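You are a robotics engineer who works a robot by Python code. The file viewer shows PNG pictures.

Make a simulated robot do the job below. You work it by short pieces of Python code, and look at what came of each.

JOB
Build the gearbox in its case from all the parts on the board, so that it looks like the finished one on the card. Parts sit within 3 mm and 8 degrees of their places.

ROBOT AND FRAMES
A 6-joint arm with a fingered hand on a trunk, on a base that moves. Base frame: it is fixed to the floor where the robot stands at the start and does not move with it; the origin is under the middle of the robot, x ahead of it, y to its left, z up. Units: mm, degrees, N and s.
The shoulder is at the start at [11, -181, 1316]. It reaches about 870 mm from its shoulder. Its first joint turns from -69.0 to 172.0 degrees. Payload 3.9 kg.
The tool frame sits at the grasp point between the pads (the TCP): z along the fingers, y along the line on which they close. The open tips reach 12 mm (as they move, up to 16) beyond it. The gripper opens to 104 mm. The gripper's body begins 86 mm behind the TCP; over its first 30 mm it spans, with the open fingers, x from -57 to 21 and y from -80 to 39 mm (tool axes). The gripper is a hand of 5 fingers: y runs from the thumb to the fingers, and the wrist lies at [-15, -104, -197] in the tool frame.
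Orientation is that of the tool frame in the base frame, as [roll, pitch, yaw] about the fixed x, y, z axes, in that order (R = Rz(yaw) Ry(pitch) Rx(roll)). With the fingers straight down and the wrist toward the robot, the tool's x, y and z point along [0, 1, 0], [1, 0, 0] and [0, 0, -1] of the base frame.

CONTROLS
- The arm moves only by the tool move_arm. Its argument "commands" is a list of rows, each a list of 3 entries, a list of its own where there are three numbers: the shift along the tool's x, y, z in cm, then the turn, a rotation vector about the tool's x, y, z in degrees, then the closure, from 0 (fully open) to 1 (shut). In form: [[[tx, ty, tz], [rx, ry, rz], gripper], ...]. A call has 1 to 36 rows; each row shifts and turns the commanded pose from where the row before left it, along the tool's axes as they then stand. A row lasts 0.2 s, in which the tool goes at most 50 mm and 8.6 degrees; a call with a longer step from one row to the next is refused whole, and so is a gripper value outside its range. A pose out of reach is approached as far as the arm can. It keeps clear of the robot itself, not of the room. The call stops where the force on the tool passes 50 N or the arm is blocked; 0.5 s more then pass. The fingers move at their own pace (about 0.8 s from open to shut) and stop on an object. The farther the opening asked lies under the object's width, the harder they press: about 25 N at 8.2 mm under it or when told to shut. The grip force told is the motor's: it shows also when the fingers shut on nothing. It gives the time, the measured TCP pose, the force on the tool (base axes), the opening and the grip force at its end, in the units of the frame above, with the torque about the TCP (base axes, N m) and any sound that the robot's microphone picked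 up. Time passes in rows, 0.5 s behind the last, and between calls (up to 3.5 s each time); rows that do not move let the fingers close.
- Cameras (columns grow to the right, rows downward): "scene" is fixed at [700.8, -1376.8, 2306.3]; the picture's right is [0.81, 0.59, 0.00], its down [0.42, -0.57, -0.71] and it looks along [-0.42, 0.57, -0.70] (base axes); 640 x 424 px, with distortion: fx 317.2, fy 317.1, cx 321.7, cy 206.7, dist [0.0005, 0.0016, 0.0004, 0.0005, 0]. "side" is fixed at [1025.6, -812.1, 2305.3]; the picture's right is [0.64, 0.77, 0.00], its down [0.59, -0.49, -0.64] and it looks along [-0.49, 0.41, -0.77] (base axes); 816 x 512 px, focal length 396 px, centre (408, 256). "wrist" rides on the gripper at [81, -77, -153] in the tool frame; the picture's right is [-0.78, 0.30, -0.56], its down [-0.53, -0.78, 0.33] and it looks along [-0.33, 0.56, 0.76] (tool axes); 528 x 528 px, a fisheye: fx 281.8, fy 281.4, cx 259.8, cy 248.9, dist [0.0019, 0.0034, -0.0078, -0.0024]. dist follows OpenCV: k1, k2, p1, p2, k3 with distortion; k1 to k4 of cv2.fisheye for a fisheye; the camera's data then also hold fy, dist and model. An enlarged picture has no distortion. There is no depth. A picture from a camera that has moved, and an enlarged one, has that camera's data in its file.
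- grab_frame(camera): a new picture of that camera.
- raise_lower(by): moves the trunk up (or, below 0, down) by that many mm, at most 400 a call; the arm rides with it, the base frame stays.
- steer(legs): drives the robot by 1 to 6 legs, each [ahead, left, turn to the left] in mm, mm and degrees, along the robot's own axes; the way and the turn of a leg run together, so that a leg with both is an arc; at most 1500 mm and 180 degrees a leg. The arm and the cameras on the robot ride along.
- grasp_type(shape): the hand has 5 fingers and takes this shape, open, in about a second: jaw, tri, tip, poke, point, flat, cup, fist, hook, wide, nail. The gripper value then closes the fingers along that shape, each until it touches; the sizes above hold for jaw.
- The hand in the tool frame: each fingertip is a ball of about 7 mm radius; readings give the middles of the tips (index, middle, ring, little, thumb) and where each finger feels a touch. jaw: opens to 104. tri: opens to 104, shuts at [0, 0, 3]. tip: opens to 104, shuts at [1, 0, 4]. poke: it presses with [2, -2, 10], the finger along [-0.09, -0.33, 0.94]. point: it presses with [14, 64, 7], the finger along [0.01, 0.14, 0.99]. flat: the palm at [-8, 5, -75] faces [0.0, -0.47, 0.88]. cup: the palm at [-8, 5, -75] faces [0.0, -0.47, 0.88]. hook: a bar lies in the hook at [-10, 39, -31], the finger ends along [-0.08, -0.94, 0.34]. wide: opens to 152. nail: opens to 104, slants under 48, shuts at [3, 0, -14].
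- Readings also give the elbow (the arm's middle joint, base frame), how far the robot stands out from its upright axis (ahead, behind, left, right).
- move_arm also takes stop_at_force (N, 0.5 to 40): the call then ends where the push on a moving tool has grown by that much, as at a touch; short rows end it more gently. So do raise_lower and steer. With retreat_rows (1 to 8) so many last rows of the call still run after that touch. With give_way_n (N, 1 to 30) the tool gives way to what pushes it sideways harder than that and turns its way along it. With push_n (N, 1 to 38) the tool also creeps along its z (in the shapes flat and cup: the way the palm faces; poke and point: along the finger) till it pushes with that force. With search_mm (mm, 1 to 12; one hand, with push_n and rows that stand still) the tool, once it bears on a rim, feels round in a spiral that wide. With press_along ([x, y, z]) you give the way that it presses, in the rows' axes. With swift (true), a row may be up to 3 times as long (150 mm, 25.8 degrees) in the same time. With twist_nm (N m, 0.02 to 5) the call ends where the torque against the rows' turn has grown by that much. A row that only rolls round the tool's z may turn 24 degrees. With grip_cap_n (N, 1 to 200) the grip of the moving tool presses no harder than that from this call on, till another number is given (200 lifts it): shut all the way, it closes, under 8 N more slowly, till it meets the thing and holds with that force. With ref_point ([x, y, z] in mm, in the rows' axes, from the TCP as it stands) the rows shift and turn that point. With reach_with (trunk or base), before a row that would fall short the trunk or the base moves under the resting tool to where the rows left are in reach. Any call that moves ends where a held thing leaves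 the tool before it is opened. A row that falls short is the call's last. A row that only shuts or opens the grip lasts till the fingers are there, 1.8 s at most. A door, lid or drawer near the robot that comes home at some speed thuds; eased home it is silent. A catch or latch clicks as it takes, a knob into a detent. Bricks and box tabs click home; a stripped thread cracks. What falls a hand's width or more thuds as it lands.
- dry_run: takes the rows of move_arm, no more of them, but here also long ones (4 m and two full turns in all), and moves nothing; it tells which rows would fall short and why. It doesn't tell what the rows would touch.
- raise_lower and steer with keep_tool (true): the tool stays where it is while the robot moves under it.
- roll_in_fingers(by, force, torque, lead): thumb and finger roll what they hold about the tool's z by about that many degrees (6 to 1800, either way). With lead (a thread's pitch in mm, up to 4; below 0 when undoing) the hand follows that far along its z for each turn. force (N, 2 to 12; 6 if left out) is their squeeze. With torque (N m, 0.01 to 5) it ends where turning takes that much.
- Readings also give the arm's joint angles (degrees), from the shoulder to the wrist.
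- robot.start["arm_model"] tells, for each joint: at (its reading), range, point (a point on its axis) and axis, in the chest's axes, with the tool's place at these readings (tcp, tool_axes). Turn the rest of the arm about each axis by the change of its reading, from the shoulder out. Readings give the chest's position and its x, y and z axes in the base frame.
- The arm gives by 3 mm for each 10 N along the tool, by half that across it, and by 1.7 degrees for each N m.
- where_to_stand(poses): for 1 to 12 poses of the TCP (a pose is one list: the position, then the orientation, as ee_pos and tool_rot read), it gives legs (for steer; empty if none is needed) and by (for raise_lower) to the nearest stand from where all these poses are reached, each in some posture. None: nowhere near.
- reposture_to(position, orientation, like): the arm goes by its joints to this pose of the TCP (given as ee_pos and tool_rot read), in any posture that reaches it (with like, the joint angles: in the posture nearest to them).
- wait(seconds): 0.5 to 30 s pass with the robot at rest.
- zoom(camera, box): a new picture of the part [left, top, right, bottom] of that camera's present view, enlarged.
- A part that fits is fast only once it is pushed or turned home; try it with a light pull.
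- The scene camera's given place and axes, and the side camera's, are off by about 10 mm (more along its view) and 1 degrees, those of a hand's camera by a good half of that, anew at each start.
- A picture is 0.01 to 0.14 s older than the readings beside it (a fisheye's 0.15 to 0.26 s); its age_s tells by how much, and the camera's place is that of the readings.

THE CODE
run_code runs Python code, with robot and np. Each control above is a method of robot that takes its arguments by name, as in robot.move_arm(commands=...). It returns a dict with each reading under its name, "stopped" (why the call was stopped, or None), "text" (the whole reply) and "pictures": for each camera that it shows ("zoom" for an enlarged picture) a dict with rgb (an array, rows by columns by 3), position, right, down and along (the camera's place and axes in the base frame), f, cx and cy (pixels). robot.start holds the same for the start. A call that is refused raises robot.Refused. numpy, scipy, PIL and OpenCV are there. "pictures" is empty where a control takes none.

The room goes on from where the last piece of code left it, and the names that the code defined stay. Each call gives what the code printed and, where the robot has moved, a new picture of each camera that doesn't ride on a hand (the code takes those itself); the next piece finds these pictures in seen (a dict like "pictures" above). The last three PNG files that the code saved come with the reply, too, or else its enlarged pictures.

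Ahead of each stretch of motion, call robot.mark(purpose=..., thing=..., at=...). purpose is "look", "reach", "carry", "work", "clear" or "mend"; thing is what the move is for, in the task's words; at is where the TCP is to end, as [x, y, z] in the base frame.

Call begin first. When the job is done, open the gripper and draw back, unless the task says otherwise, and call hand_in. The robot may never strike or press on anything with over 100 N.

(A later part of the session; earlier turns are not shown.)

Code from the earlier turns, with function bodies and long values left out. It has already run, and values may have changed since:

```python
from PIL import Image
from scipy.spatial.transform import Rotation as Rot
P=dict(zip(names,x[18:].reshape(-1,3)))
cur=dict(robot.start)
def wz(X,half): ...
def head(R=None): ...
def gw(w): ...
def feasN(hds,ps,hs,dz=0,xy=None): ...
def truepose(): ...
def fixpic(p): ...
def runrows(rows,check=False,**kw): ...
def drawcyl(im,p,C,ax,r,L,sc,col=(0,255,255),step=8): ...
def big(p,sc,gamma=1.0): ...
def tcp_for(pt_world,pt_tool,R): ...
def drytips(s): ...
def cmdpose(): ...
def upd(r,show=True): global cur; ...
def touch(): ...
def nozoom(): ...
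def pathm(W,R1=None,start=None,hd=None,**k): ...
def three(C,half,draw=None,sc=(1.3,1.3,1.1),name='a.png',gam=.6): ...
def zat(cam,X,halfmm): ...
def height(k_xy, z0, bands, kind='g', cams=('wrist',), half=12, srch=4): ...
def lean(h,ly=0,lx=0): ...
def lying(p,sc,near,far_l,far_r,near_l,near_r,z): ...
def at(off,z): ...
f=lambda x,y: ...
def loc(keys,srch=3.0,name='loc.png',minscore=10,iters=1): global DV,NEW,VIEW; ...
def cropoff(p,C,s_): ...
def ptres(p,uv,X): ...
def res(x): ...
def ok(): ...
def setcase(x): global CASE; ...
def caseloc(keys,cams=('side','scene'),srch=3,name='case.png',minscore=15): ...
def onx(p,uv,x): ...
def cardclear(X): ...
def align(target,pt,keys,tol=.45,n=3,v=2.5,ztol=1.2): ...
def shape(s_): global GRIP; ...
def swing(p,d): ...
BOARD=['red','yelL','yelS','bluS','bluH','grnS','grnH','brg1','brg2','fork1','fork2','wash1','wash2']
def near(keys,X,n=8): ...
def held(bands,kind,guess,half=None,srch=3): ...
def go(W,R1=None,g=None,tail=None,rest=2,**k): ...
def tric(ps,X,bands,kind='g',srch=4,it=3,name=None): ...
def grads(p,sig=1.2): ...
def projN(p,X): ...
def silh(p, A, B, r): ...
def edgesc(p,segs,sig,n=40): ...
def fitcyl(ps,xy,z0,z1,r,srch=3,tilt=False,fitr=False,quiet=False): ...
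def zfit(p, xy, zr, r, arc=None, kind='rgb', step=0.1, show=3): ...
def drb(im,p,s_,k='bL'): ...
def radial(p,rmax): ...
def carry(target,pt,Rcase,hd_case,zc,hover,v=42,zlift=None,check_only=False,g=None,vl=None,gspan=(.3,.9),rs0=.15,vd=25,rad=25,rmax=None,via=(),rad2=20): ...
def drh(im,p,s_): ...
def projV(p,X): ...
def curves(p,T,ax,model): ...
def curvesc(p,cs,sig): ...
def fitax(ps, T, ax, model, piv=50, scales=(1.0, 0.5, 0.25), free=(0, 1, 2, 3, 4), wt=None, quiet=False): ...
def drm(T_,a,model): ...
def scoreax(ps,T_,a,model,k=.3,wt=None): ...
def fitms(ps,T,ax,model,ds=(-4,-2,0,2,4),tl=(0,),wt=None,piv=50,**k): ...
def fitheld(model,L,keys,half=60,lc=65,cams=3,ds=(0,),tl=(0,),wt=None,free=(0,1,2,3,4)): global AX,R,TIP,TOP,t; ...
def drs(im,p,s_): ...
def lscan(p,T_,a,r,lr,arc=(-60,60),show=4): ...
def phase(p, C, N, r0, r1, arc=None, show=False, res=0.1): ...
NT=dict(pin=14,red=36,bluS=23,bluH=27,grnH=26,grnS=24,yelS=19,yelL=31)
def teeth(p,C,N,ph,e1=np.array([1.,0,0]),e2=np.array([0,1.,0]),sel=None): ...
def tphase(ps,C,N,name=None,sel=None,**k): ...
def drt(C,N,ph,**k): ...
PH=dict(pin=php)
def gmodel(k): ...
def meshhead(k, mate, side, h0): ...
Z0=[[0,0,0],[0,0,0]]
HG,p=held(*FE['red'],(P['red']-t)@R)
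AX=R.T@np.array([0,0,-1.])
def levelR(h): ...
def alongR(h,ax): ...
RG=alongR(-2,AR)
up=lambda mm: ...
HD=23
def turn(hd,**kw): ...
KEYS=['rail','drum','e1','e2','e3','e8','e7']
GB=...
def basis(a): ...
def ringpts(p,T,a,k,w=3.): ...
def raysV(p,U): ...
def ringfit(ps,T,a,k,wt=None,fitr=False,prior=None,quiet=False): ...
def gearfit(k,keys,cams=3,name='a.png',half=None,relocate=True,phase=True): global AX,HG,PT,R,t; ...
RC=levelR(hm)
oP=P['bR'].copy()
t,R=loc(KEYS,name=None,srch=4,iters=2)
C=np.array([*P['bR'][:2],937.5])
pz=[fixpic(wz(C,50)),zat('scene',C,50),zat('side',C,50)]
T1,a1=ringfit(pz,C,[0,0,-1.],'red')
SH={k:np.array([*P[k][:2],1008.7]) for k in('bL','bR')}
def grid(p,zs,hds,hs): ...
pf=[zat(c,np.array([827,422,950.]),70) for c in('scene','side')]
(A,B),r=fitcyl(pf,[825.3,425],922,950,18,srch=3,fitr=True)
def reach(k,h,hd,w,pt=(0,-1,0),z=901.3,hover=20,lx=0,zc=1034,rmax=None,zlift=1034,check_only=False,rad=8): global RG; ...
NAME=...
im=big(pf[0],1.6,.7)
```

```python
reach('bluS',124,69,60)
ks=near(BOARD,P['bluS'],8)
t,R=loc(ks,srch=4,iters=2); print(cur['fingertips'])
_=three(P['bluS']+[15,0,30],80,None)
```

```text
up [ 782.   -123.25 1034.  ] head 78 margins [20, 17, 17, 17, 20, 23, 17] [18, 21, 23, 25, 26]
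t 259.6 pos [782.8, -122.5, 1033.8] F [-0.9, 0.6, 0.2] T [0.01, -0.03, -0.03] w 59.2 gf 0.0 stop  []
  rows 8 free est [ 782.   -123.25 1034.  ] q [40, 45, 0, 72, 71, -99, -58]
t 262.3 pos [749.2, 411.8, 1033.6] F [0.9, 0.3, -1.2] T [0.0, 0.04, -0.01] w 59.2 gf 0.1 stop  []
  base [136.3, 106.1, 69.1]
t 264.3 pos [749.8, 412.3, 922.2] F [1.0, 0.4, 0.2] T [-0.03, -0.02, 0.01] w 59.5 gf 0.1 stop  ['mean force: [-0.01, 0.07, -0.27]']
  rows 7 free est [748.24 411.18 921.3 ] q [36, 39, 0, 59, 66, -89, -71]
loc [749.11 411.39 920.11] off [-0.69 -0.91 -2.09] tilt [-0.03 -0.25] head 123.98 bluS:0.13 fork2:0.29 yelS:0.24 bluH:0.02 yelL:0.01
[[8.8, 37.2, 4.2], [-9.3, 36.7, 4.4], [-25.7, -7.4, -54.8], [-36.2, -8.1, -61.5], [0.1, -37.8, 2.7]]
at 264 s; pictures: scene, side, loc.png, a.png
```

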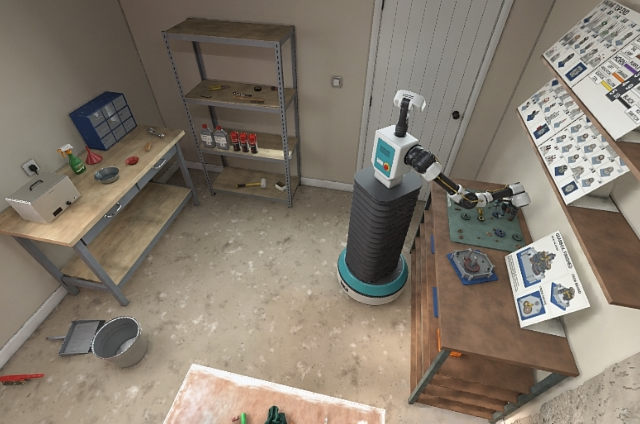

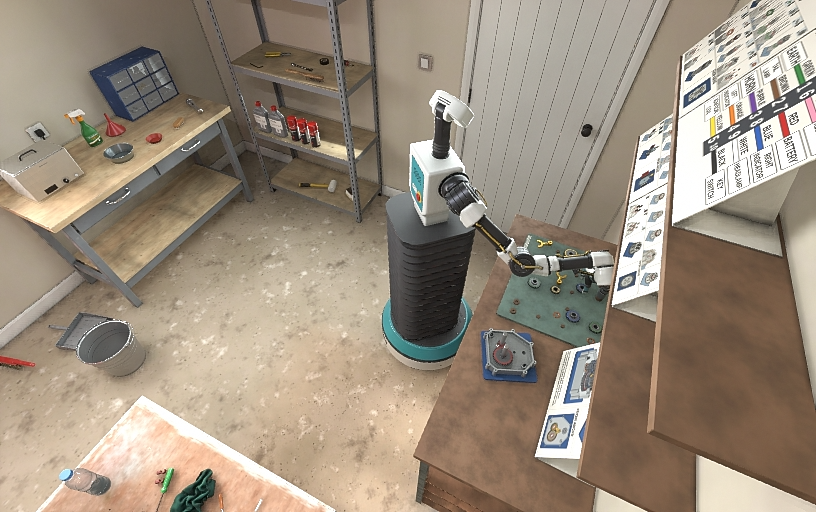

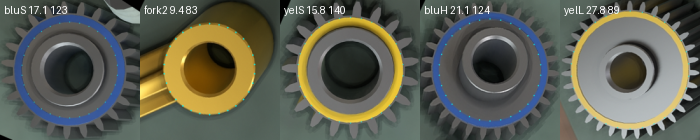

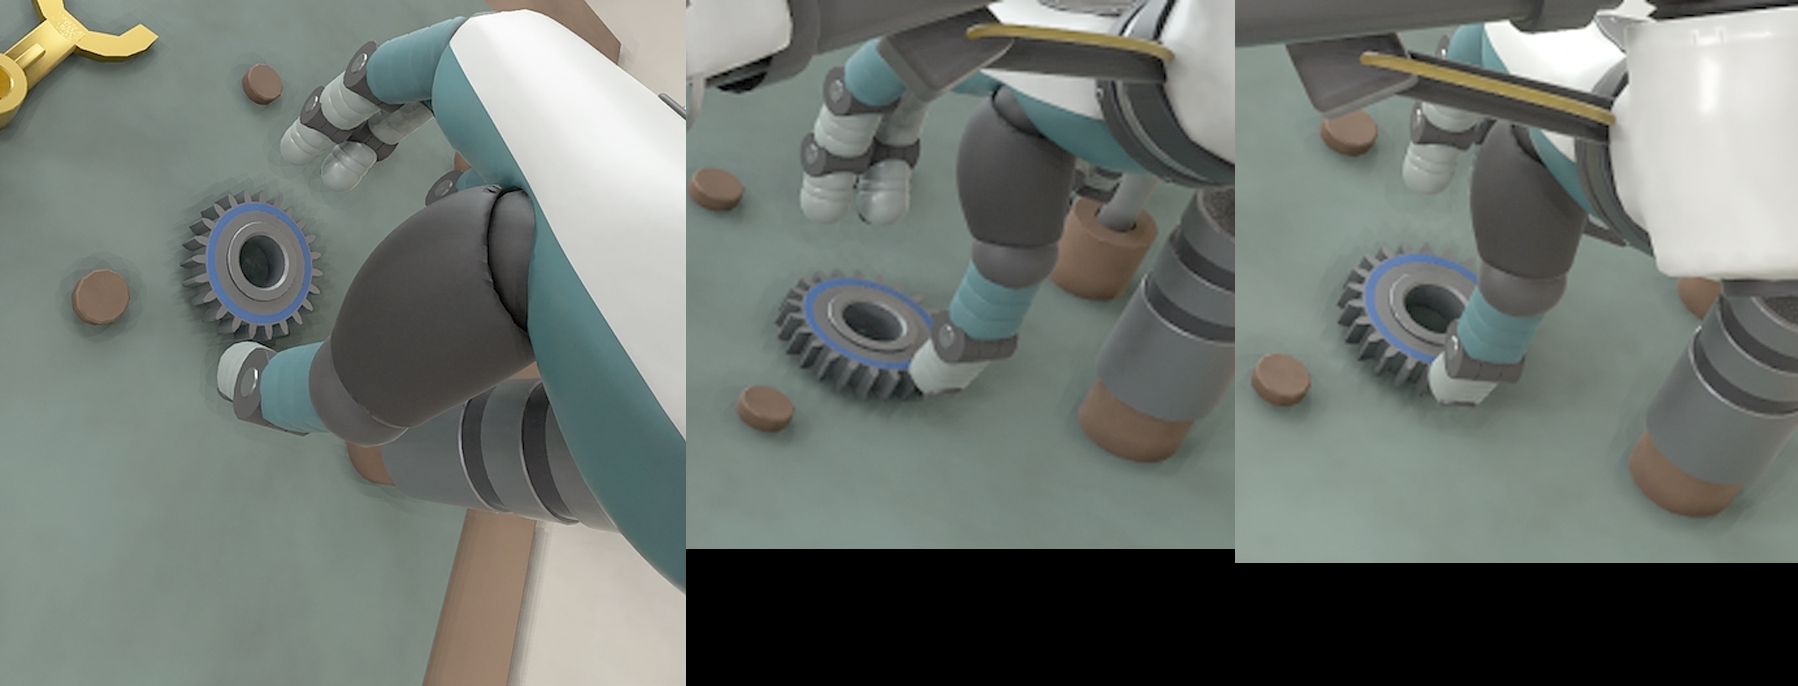

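```python
def grab(k,ks,pt=(0,-1,0),z=901.0,cap=25):
    global HG,AX,t,R
    t,R=truepose(); tg=tcp_for([*P[k][:2],z],pt,R); tg[2]=z
    go([[tg[0],tg[1],t[2]-7],tg],v=5,v0=4,v1=3,rad=3,kw=dict(stop_at_force=4),rest=1)
    t,R=loc(ks,name=None); e=(P[k]-t)@R; print('gear in tool',e,cur['fingertips'])
    assert t[2]<903.2 and np.linalg.norm(e[:2]-np.array(pt[:2]))<2.5
    runrows([Z0+[1.0],Z0+[1.0]],grip_cap_n=cap,push_n=3); ok(); print(cur['fingertips'])
    HG=np.array([e[0],e[1],e[2]]); AX=R.T@np.array([0,0,-1.])
    if k in BOARD: BOARD.remove(k)
    return gearfit(k,[q for q in ks if q!=k])
ks=['bluS','fork2','yelS','bluH','yelL','grnH']
T1,a1,ph=grab('bluS',ks)
```

```text
t 265.8 pos [747.7, 411.1, 903.0] F [0.5, -0.8, -1.0] T [0.01, 0.0, -0.02] w 59.5 gf 0.0 stop  []
  rows 5 free est [748.24 411.18 901.  ] q [36, 38, 0, 57, 65, -88, -73]
loc [747.93 412.05 902.75] off [ 0.23  0.95 -0.25] tilt [ 0.   -0.21] head 123.97 bluS:0.12 fork2:0.19 yelS:0.26 bluH:0.02 yelL:0.03
gear in tool [ 0.22 -1.89  0.6 ] [[8.8, 37.2, 4.2], [-9.3, 36.7, 4.4], [-25.7, -7.4, -54.8], [-36.2, -8.1, -61.5], [0.1, -37.8, 2.7]]
t 267.5 pos [747.1, 409.6, 902.0] F [-1.1, -0.1, 2.1] T [-0.02, 0.01, 0.05] w 37.9 gf 25.0 stop  ['mean force: [-0.32, -0.34, 2.74]', 'touch: [[7.5, 20.9, 4.1], [-8.9, 23.0, 3.3], -, -, [0.4, -24.9, 2.2]]']
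  rows 2 NOT free est [747.33 410.55 901.75] head 124.0 q [36, 38, 0, 56, 66, -87, -73]
[[7.5, 25.9, 3.8], [-9.5, 27.4, 2.9], [-24.7, -8.1, -62.3], [-36.0, -7.5, -67.5], [-0.3, -29.1, 2.8]]
loc [747.93 411.29 901.41] off [ 0.83  1.69 -0.59] tilt [-0.07 -0.1 ] head 123.98 fork2:0.18 yelS:0.21 bluH:0.02 yelL:0.02
ring [749.99 411.37 902.14] tilt [-0.06 -0.07] n [120, 61, 52] rms 0.27 r 18.44 offs [-0.  -0.   0.   0.1  0.1  0.1]
phase bluS 10.30 of 15.65 contrast 2.20 [10.2]
HG [-1.76 -1.09 -0.73] AX [-0.03  0.03] PT 11.53
at 268 s; pictures: scene, side, a.png
```

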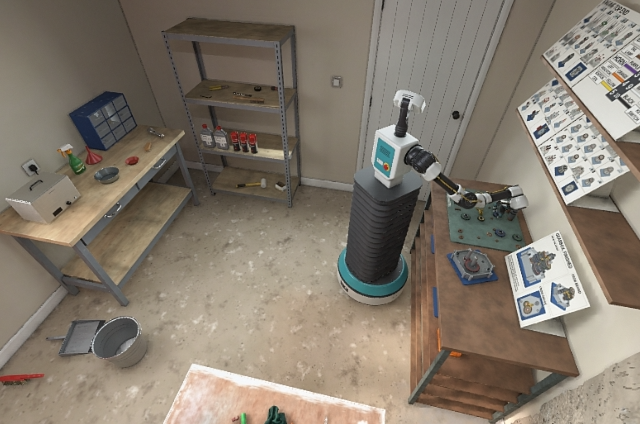

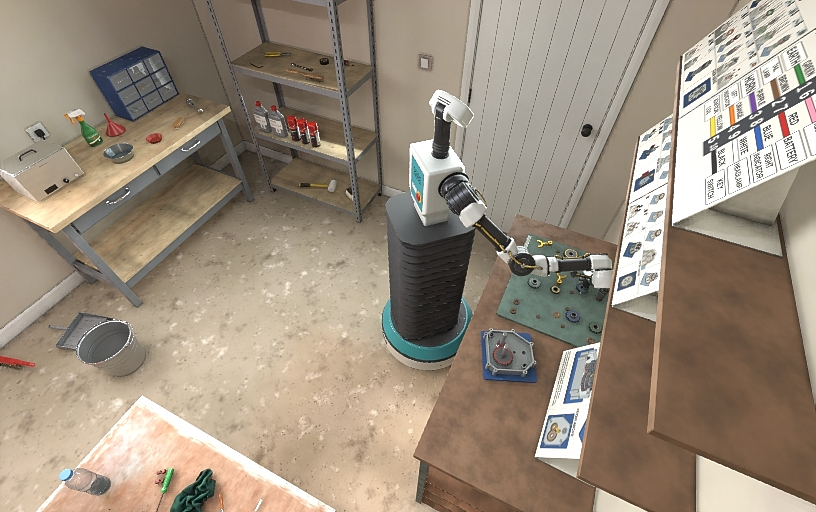

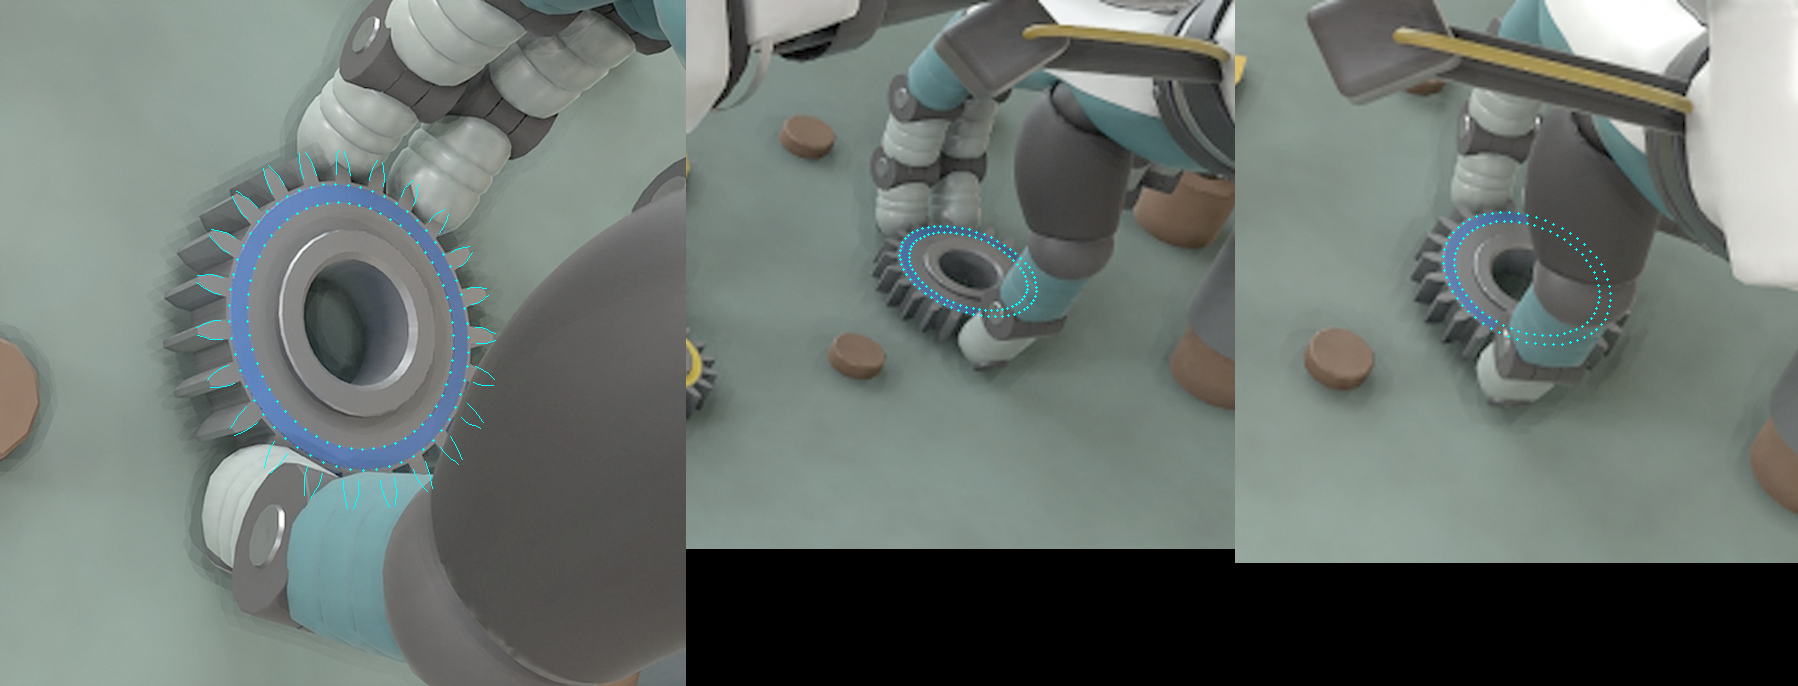

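```python
def lift(k,side,h,hd,ks,v=10,zc=1030,zl=935,w=4):
    global RC,GB,HD
    HD=hd; RC=levelR(h); GB=HG+11.8*AX; hg0=HG.copy()
    robot.mark(purpose='carry',thing=NAME[k],at=np.round([*P[side][:2],ZF[k]],1).tolist())
    d=cur['robot x, y, heading'][2]-hd; Rz=Rot.from_euler('z',d,degrees=True).as_matrix()
    th=tcp_for(SH[side],GB,RC); upp=swing([th[0],th[1],zc],d); tc=cmdpose()[0]; W=[[tc[0],tc[1],zl],upp]
    print(upp,pathm(W,Rz@RC,rspan=(.15,1)),pathm([[th[0],th[1],ZF[k]]],RC,start=(np.array([th[0],th[1],zc]),RC),hd=hd))
    go(W,Rz@RC,rspan=(.15,1),v=v,v0=2,v1=4,w=w,rad=25,far=True,rest=2); ok()
    r=gearfit(k,ks); print('slip',HG-hg0); return r
ZF=dict(bluS=952,bluH=952,grnS=972,grnH=972,yelS=992,yelL=992)
T1,a1,ph=lift('bluS','bL',88,23.5,['fork2','yelS','bluH','yelL','grnH','wash1','fork1'])
```

```text
[ 668.11  389.82 1030.  ] [26, 24, 22, 21, 20, 20] [21, 23, 24, 24]
t 271.5 pos [669.3, 390.7, 1030.6] F [0.8, 0.4, -0.5] T [0.03, 0.0, 0.02] w 36.1 gf 24.8 stop  ['mean force: [0.09, 0.21, -0.95]', 'touch: [[7.6, 20.1, 3.9], [-7.9, 22.6, 3.8], -, -, [0.0, -25.8, 3.0]]']
  rows 19 free est [ 668.11  389.82 1030.  ] q [25, 50, 0, 94, 83, -96, -51]
loc [ 668.24  389.91 1030.49] off [-1.06 -0.79 -0.11] tilt [-0.   -0.11] head 133.36 fork2:0.10 yelS:0.15 bluH:0.27 yelL:0.19 grnH:0.10 wash1:0.20 fork1:0.17
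ring [ 670.6   390.17 1030.62] tilt [-0.18 -0.5 ] n [120, 10, 63] rms 0.38 r 18.44 offs [-0.  -0.   0.1  0.   0.2  0.3]
phase bluS 4.00 of 15.65 contrast 2.08 [3.9]
HG [-1.9  -1.43 -0.12] AX [ 0.39 -0.17] PT 11.50
slip [-0.14 -0.34  0.61]
at 272 s; pictures: scene, side, a.png
```

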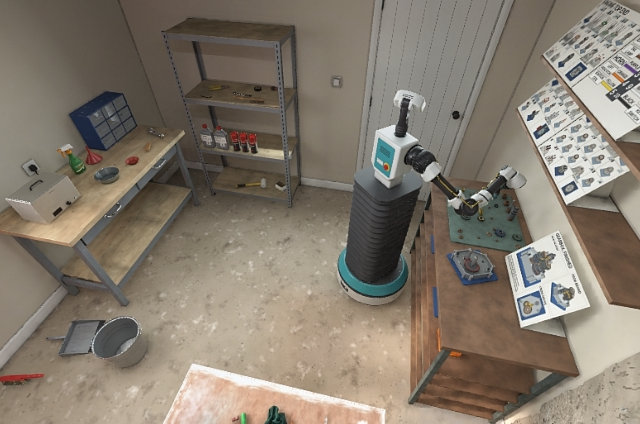

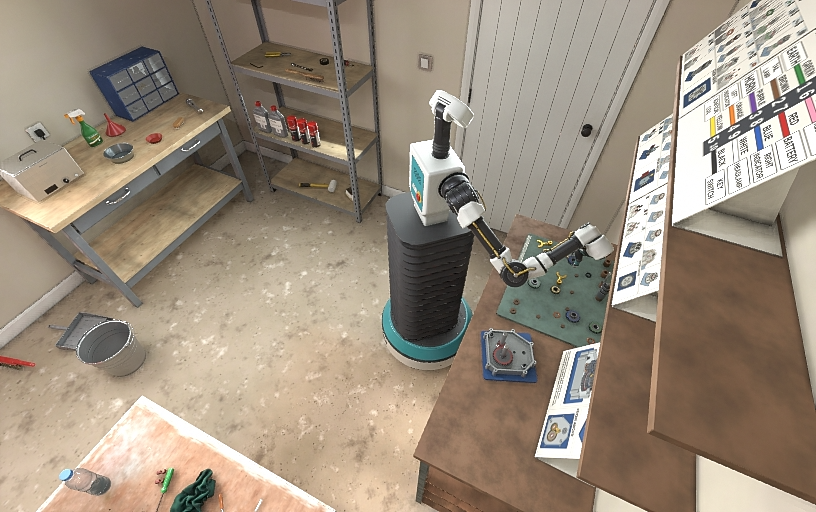

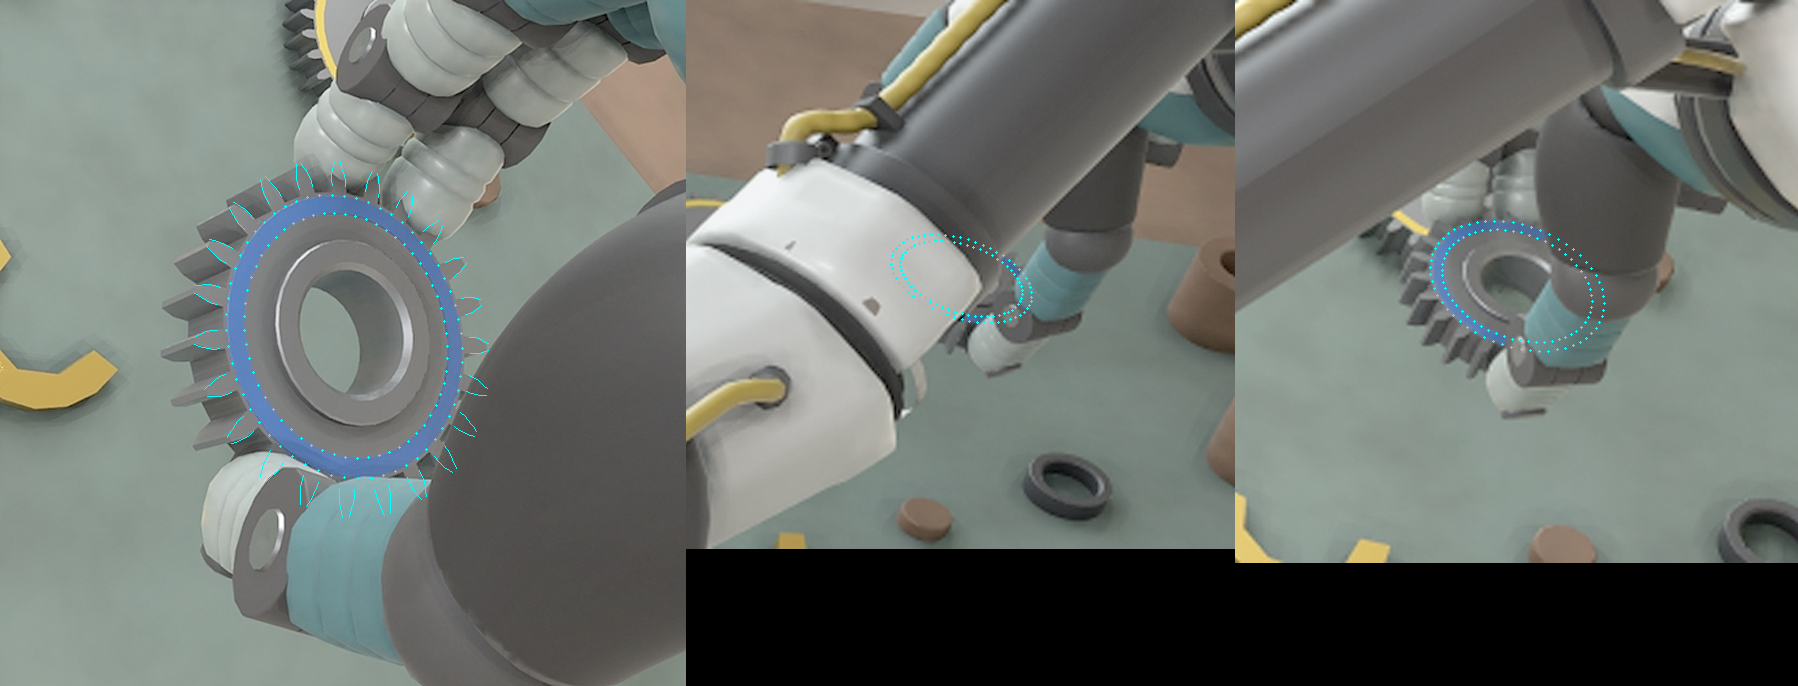

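```python
def arrive(k,side,keys,h=None,hover=3.5):
    global RC,GB
    hg0=HG.copy(); turn(HD); RC=levelR(head(RC) if h is None else h); GB=HG+11.8*AX
    go([tcp_for(SH[side]+[0,0,hover],GB,RC)],RC,v=5,v0=3,v1=3,far=True,rest=3); ok()
    loc(keys,srch=4,iters=2)
    T1,a1,ph=gearfit(k,keys); print('slip',HG-hg0,'bore off',T1+a1*11.8-SH[side]); return T1,a1,ph
KEYS=['rail','drum','e1','e2','e3','e6','e7','e8']
T1,a1,ph=arrive('bluS','bL',KEYS)
```

```text
t 274.2 pos [711.1, -81.7, 1030.2] F [-0.2, 0.5, -1.2] T [0.0, -0.01, -0.01] w 34.1 gf 25.2 stop  ['touch: [[8.0, 22.3, 3.6], [-9.2, 23.4, 4.6], -, -, [1.0, -23.8, 3.2]]']
  base [134.0, 108.9, 23.2]
t 275.2 pos [710.7, -75.0, 1023.9] F [-1.0, -0.2, -0.9] T [-0.02, 0.01, 0.01] w 34.0 gf 24.9 stop  ['mean force: [-0.09, 0.4, -1.43]', 'touch: [[8.2, 21.4, 3.1], [-9.2, 23.9, 3.7], -, -, [1.0, -23.6, 3.6]]']
  rows 5 free est [ 710.97  -75.01 1023.87] q [25, 49, 0, 94, 82, -96, -51]
loc [ 710.59  -74.58 1025.4 ] off [-0.11  0.42  1.5 ] tilt [0.2  0.21] head 87.76 e1:0.15 e2:0.04 e6:0.01 e7:0.02 e8:0.10
loc [ 710.59  -74.58 1025.4 ] off [-0.11  0.42  1.5 ] tilt [0.2  0.21] head 87.76 e1:0.15 e2:0.04 e6:0.01 e7:0.02 e8:0.11
ring [ 713.86  -75.18 1025.26] tilt [ 0.48 -0.37] n [106, 64, 42] rms 0.52 r 18.44 offs [-0.   0.   0.6 -0.9  0.8 -0.5]
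phase bluS 0.87 of 15.65 contrast 1.86 [0.8]
HG [-3.29 -0.48  0.14] AX [-0.31 -0.57] PT 7.02
slip [-1.4   0.95  0.27] bore off [1.15 1.24 4.76]
at 275 s; pictures: scene, side, loc.png, a.png
```

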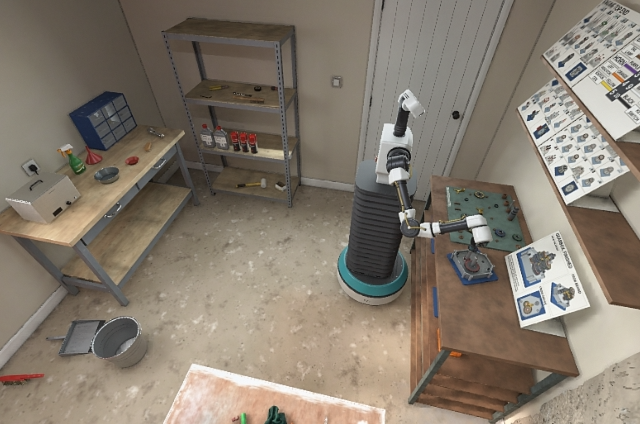

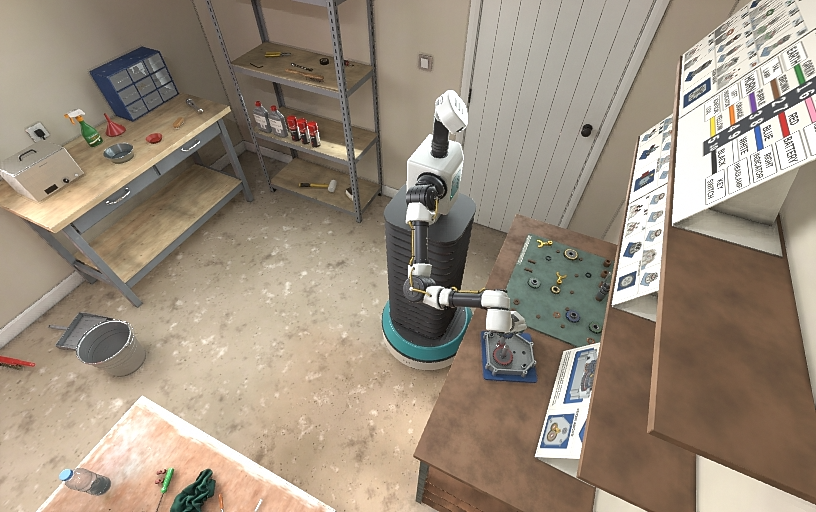

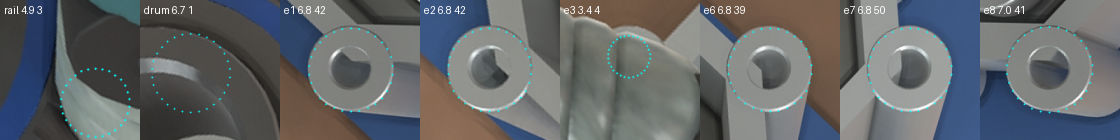

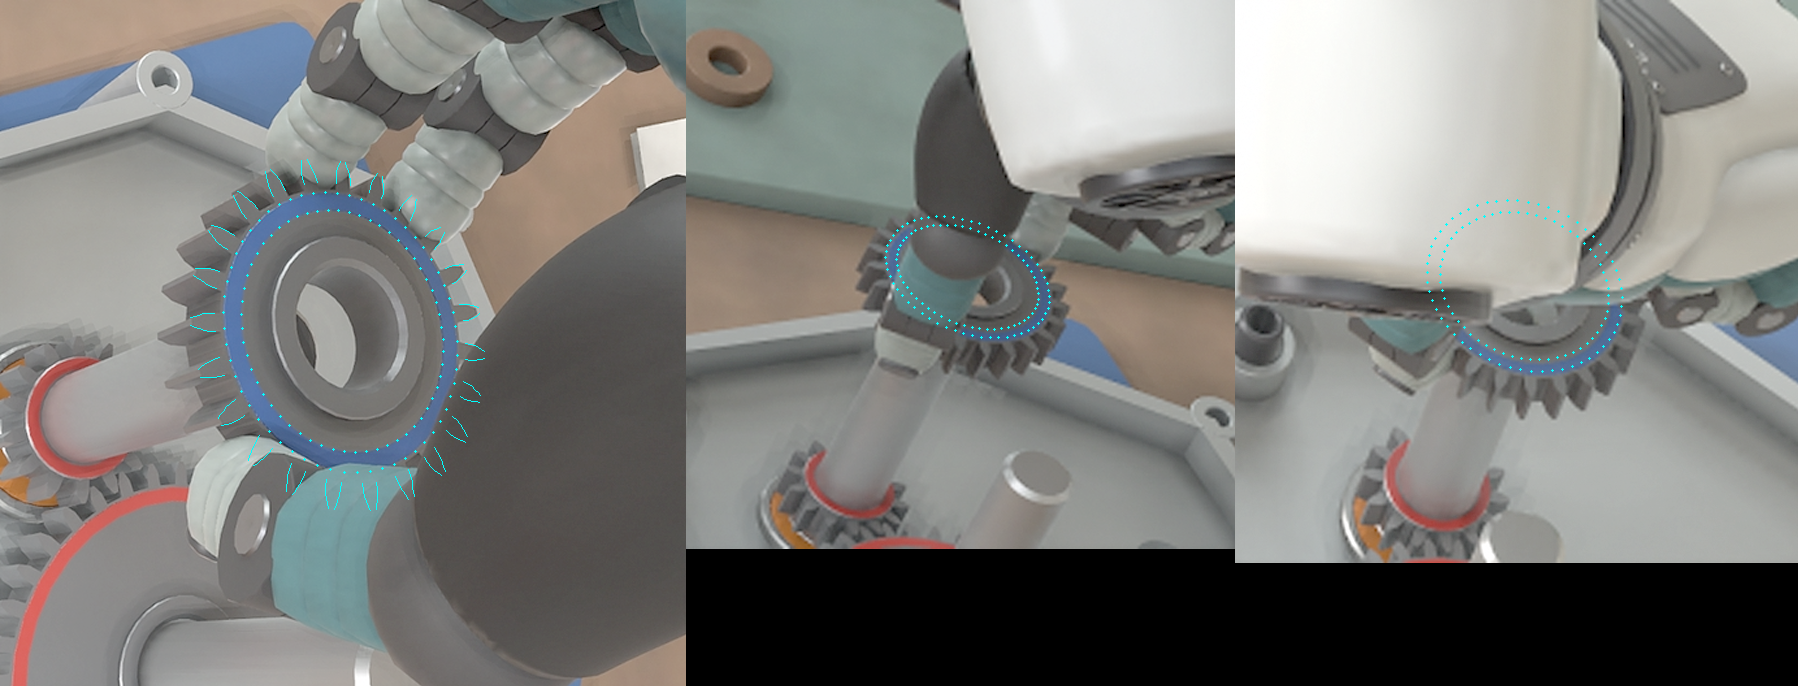

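```python
def thread(k,side,zring,bias=(0,0),h=None,force=4):
    RC=levelR(head(R) if h is None else h); GB=HG+11.8*AX; b=np.array([bias[0],bias[1],0])
    a_=tcp_for(SH[side]+[0,0,2],GB,RC)+b; b_=tcp_for([*P[side][:2],zring],HG,RC)+b*.5
    robot.mark(purpose='carry',thing=NAME[k],at=np.round(b_,1).tolist())
    go([a_,b_],RC,rspan=(0,.06),v=5,v0=2,v1=3,w=2,rad=1,kw=dict(stop_at_force=force),rest=2)
thread('bluS','bL',952.5,bias=(-.4,.4))
print(cur['text'])
KL=['e1','e2','e6','e7','e8']
T1,a1,ph=gearfit('bluS',KL); print(T1-P['bL'])
```

```text
t 278.8 pos [709.1, -76.9, 951.7] F [0.2, 0.1, -1.6] T [0.01, 0.05, 0.0] w 34.5 gf 25.0 stop  ['mean force: [-0.36, 0.7, -1.19]', 'touch: [[7.0, 20.3, 4.3], [-8.5, 23.1, 3.5], -, -, [0.6, -24.9, 2.4]]']
  rows 17 free est [709.35 -75.7  952.67] q [21, 44, 0, 88, 78, -92, -59]
time_s: 278.8
ee_pos: [709.1, -76.9, 951.7]
tool_rot: [179.2, -0.3, 177.9]
wrist_force: [0.2, 0.1, -1.6]
mean force: [-0.36, 0.7, -1.19]
torque: [0.01, 0.05, 0.0]
gripper_width: 34.5
grasp_force: 25.0
shape: tri
fingertips: [[6.6, 23.4, 3.2], [-8.0, 25.7, 2.9], [-25.3, -4.3, -66.0], [-36.4, -6.3, -71.4], [0.7, -27.4, 2.9]]
touch: [[7.0, 20.3, 4.3], [-8.5, 23.1, 3.5], -, -, [0.6, -24.9, 2.4]]
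joint angles: [20.7, 44.3, 0.0, 88.5, 77.7, -91.6, -59.4]
elbow: [407.9, -228.9, 1106.8]
joints allow a turn about the tool's z of: [170.0, -30.0]
trunk travel left (down, up): [-417.0, 40.0]
robot x, y, heading: [134.0, 108.9, 23.2]
stands out: [523.0, 316.0, 284.0, 542.0]
chest position: [112.7, 88.4, 1314.0]
chest axes: [[0.9197, 0.3927, -0.0058], [-0.3926, 0.9197, 0.0036], [0.0068, -0.0011, 1.0]]
loc [709.18 -76.08 952.45] off [0.08 0.82 0.75] tilt [-0.31  0.77] head 87.78 e1:0.13 e2:0.13 e6:0.03 e7:0.05 e8:0.11
ring [714.53 -77.62 951.38] tilt [-2.67  0.48] n [62, 46, 22] rms 0.53 r 18.44 offs [-0.   0.   0.5 -0.8  0.5 -0.7]
phase bluS 11.72 of 15.65 contrast 1.41 [11.7]
HG [-5.41 -1.35  1.02] AX [ 2.35 -0.38] PT 2.19
[ 1.72 -1.12 32.67]
at 279 s; pictures: scene, side, a.png
```

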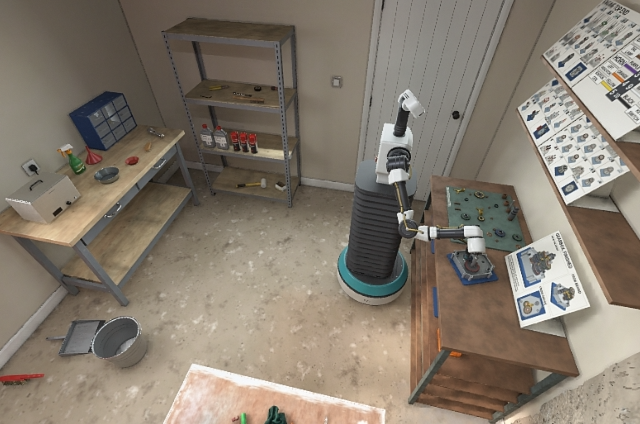

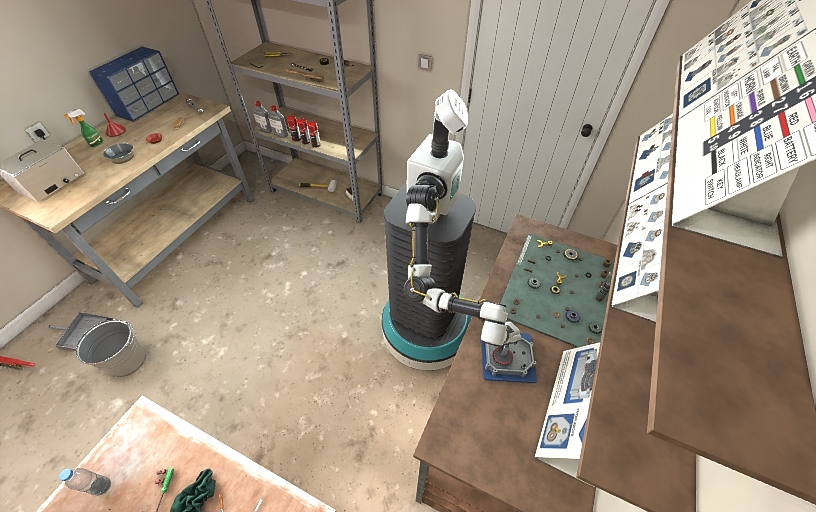

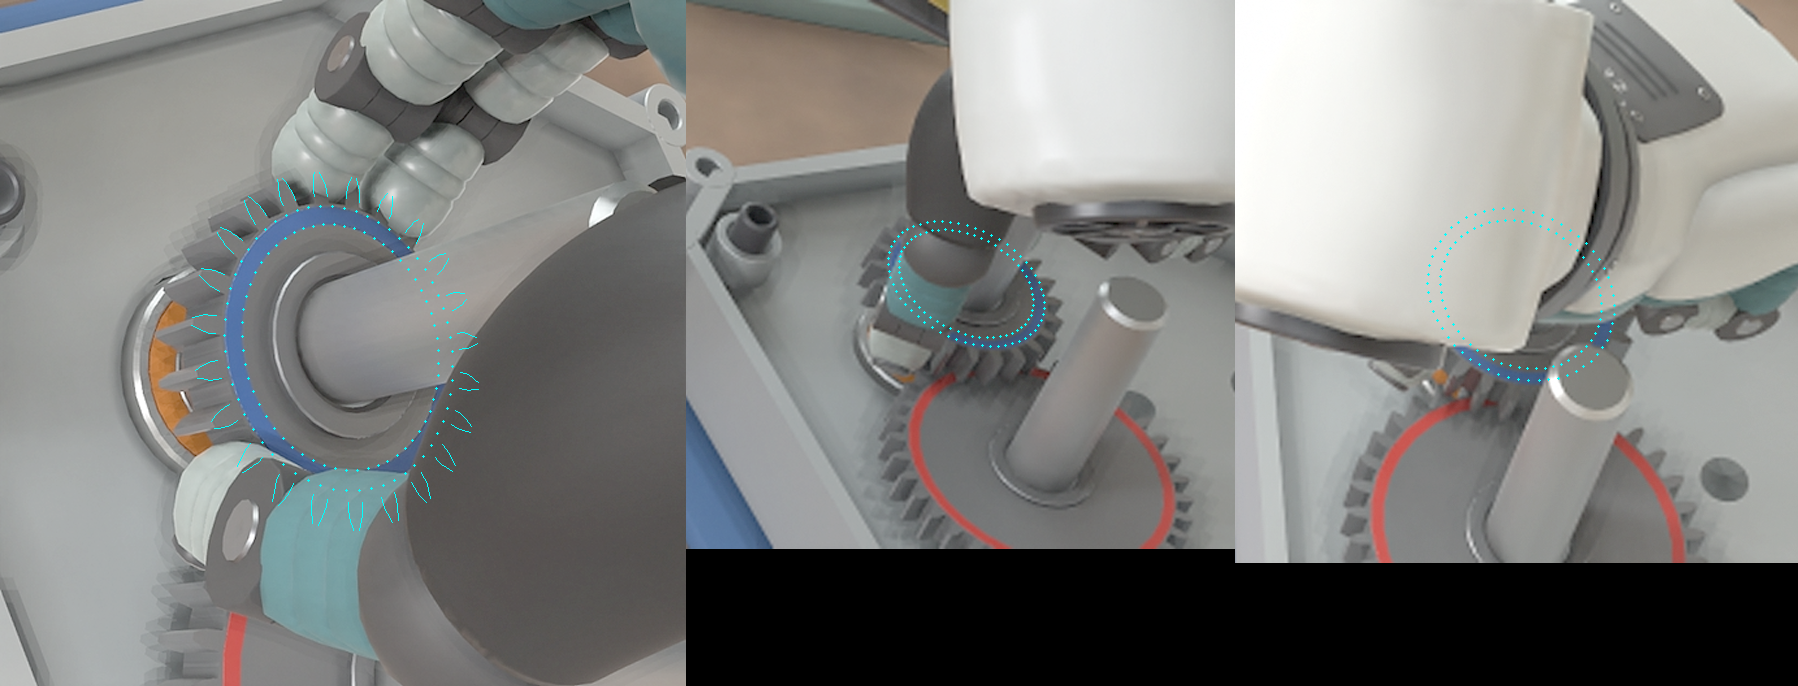

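```python
def letgo(k,side,w,keys,zexp,rise=3,name='a.png'):
    global t,R
    robot.mark(purpose='clear',thing=NAME[k],at=np.round(truepose()[0]+[0,0,rise],1).tolist())
    u=(truepose()[1].T@np.array([0,0,rise/20.])).tolist()
    runrows([[u,[0,0,0],gw(w)],[u,[0,0,0],gw(w)],Z0+[gw(w)],Z0+[gw(w)]])
    return seated(k,side,keys,zexp,name)
def seated(k,side,keys,zexp,name='a.png',cams=(0,1,2)):
    global t,R
    if 0 in cams: t,R=loc(keys,name=None)
    C=np.array([*P[side][:2],zexp]); h=NT[k]+14; pz=[fixpic(wz(C,h)) if c==0 else zat(('scene','side')[c-1],C,h) for c in cams]
    T1,a1=ringfit(pz,C,[0,0,-1.],k); e1,e2=basis(a1); PH[k]=tphase(pz[:1] if 0 in cams else pz,T1-a1*.1,NT[k],k,e1=e1,e2=e2); print(k,'off',T1-C)
    def d(im,p,s_):
        drm(T1,a1,gmodel(k))(im,p,s_); drt(T1-a1*.1,NT[k],PH[k],e1=e1,e2=e2)(im,p,s_)
    if name: three(C,h+12,d,name=name)
    return T1,a1
T1,a1=letgo('bluS','bL',56,KL,950.5)
```

```text
t 280.4 pos [707.9, -75.8, 954.5] F [0.2, -0.5, -0.5] T [-0.03, 0.04, 0.01] w 56.6 gf 0.0 stop  ['mean force: [-0.09, 0.02, 0.01]']
  rows 4 free est [709.18 -76.08 955.45] head 87.8 q [21, 44, 0, 89, 78, -92, -59]
loc [708.68 -75.7  955.43] off [0.78 0.1  0.93] tilt [-0.19  0.7 ] head 87.75 e1:0.14 e2:0.13 e6:0.06 e7:0.05 e8:0.13
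ring [712.93 -76.5  950.63] tilt [-0.05  0.02] n [98, 56, 27] rms 0.61 r 18.44 offs [-0.   0.   0.8 -1.   0.8 -0.9]
phase bluS 12.03 of 15.65 contrast 2.02 [12.0]
bluS off [0.11 0.   0.13]
at 280 s; pictures: scene, side, a.png
```

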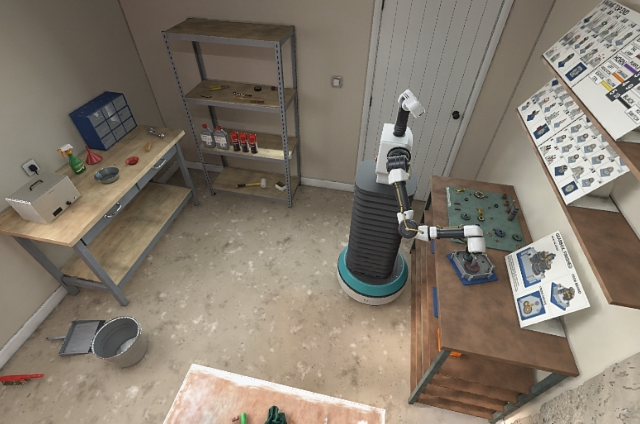

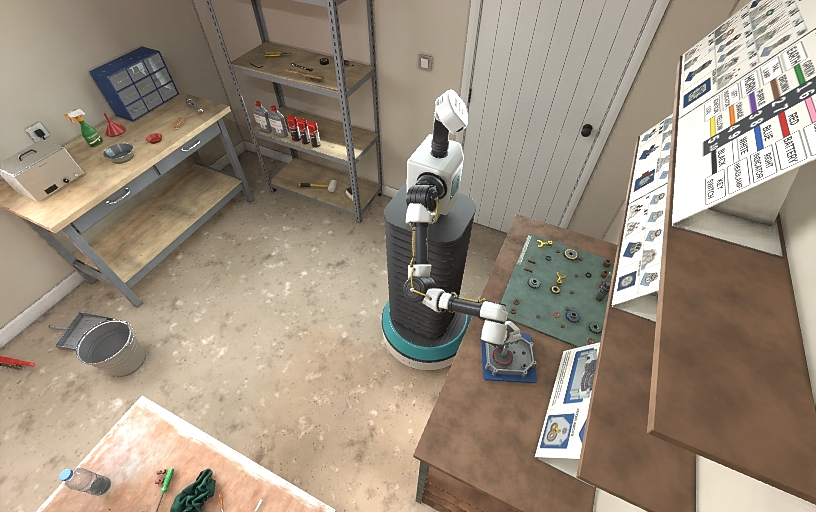

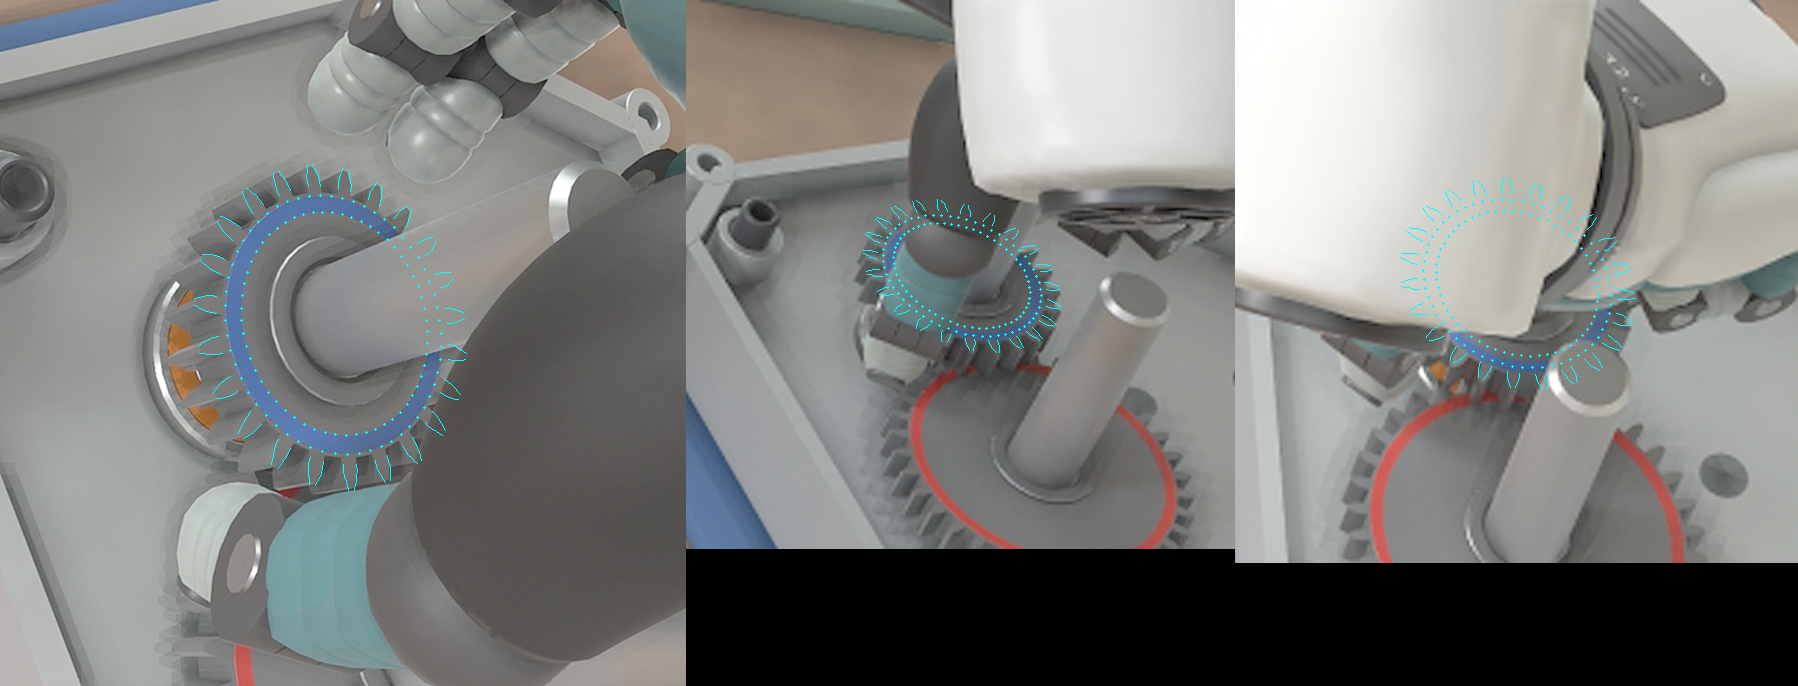

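```python
reach('bluH',76,53,68,check_only=True)
reach('bluH',76,53,68)
ks=near(BOARD,P['bluH'],8)
t,R=loc(ks,srch=4,iters=2); print(cur['fingertips'])
CKS=['e1','e2','e3','e4','e5','e6','e7','e8','drum']
def recase():
    global SH
    oP=P['bR'].copy(); caseloc(CKS,srch=4,name=None); print('case moved',P['bR']-oP); SH={k:np.array([*P[k][:2],1008.7]) for k in('bL','bR')}
recase()
seated('bluS','bL',None,950.6,name=None,cams=(1,2))
_=three(P['bluH']+[0,0,10],60,None)
```

```text
up [ 795.6  -92.9 1034. ] head 46 margins [23, 22, 21, 21, 22, 24, 26, 27] [28, 30, 32, 33, 34]
  up [ 795.6  -92.9 1034. ] head 46 margins [23, 22, 21, 21, 22, 24, 26, 27] [28, 30, 32, 33, 34]
t 282.8 pos [796.3, -93.3, 1034.0] F [-0.3, -0.4, -0.6] T [-0.01, 0.02, 0.0] w 67.2 gf 0.2 stop  []
  rows 9 free est [ 795.6  -92.9 1034. ] q [30, 43, 0, 89, 57, -85, -21]
t 284.8 pos [805.2, 259.6, 1035.1] F [0.5, -0.1, -0.7] T [-0.01, 0.01, -0.06] w 67.3 gf 0.1 stop  []
  base [132.6, 102.1, 52.4]
t 286.3 pos [808.7, 263.1, 922.4] F [0.4, 0.2, -0.1] T [0.0, 0.03, 0.01] w 67.3 gf 0.1 stop  ['mean force: [-0.11, -0.04, 0.14]']
  rows 7 free est [808.4  262.58 921.3 ] q [25, 36, 0, 78, 52, -73, -31]
loc [809.96 262.34 921.37] off [ 1.26 -0.76 -1.03] tilt [-0.18  0.07] head 75.96 bluH:0.10 wash1:0.08 wash2:0.07 yelS:0.16 fork2:0.16 yelL:0.03
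[[9.0, 41.3, 3.2], [-9.2, 39.5, 2.6], [-25.6, -6.6, -54.9], [-36.5, -7.8, -61.9], [-0.2, -41.5, 1.7]]
case [-6.79 -5.55  1.12] e1:0.1 e2:0.8 e3:0.4 e4:0.2 e5:0.2 e6:0.5 e7:0.5 e8:0.7 drum:0.6 e1:0.4 e2:1.5 e3:0.6 e4:0.5 e5:0.8 e6:0.2 e7:0.2 e8:0.4 drum:0.4
case moved [ 0.46 -0.98  0.  ]
ring [713.73 -77.35 950.43] tilt [ 0.04 -0.01] n [100, 85] rms 0.16 r 18.44 offs [ 0. -0. -0.  0.]
phase bluS 11.90 of 15.65 contrast 1.81 [11.7, 12.0]
bluS off [ 0.48  0.16 -0.17]
at 286 s; pictures: scene, side, loc.png, a.png
```

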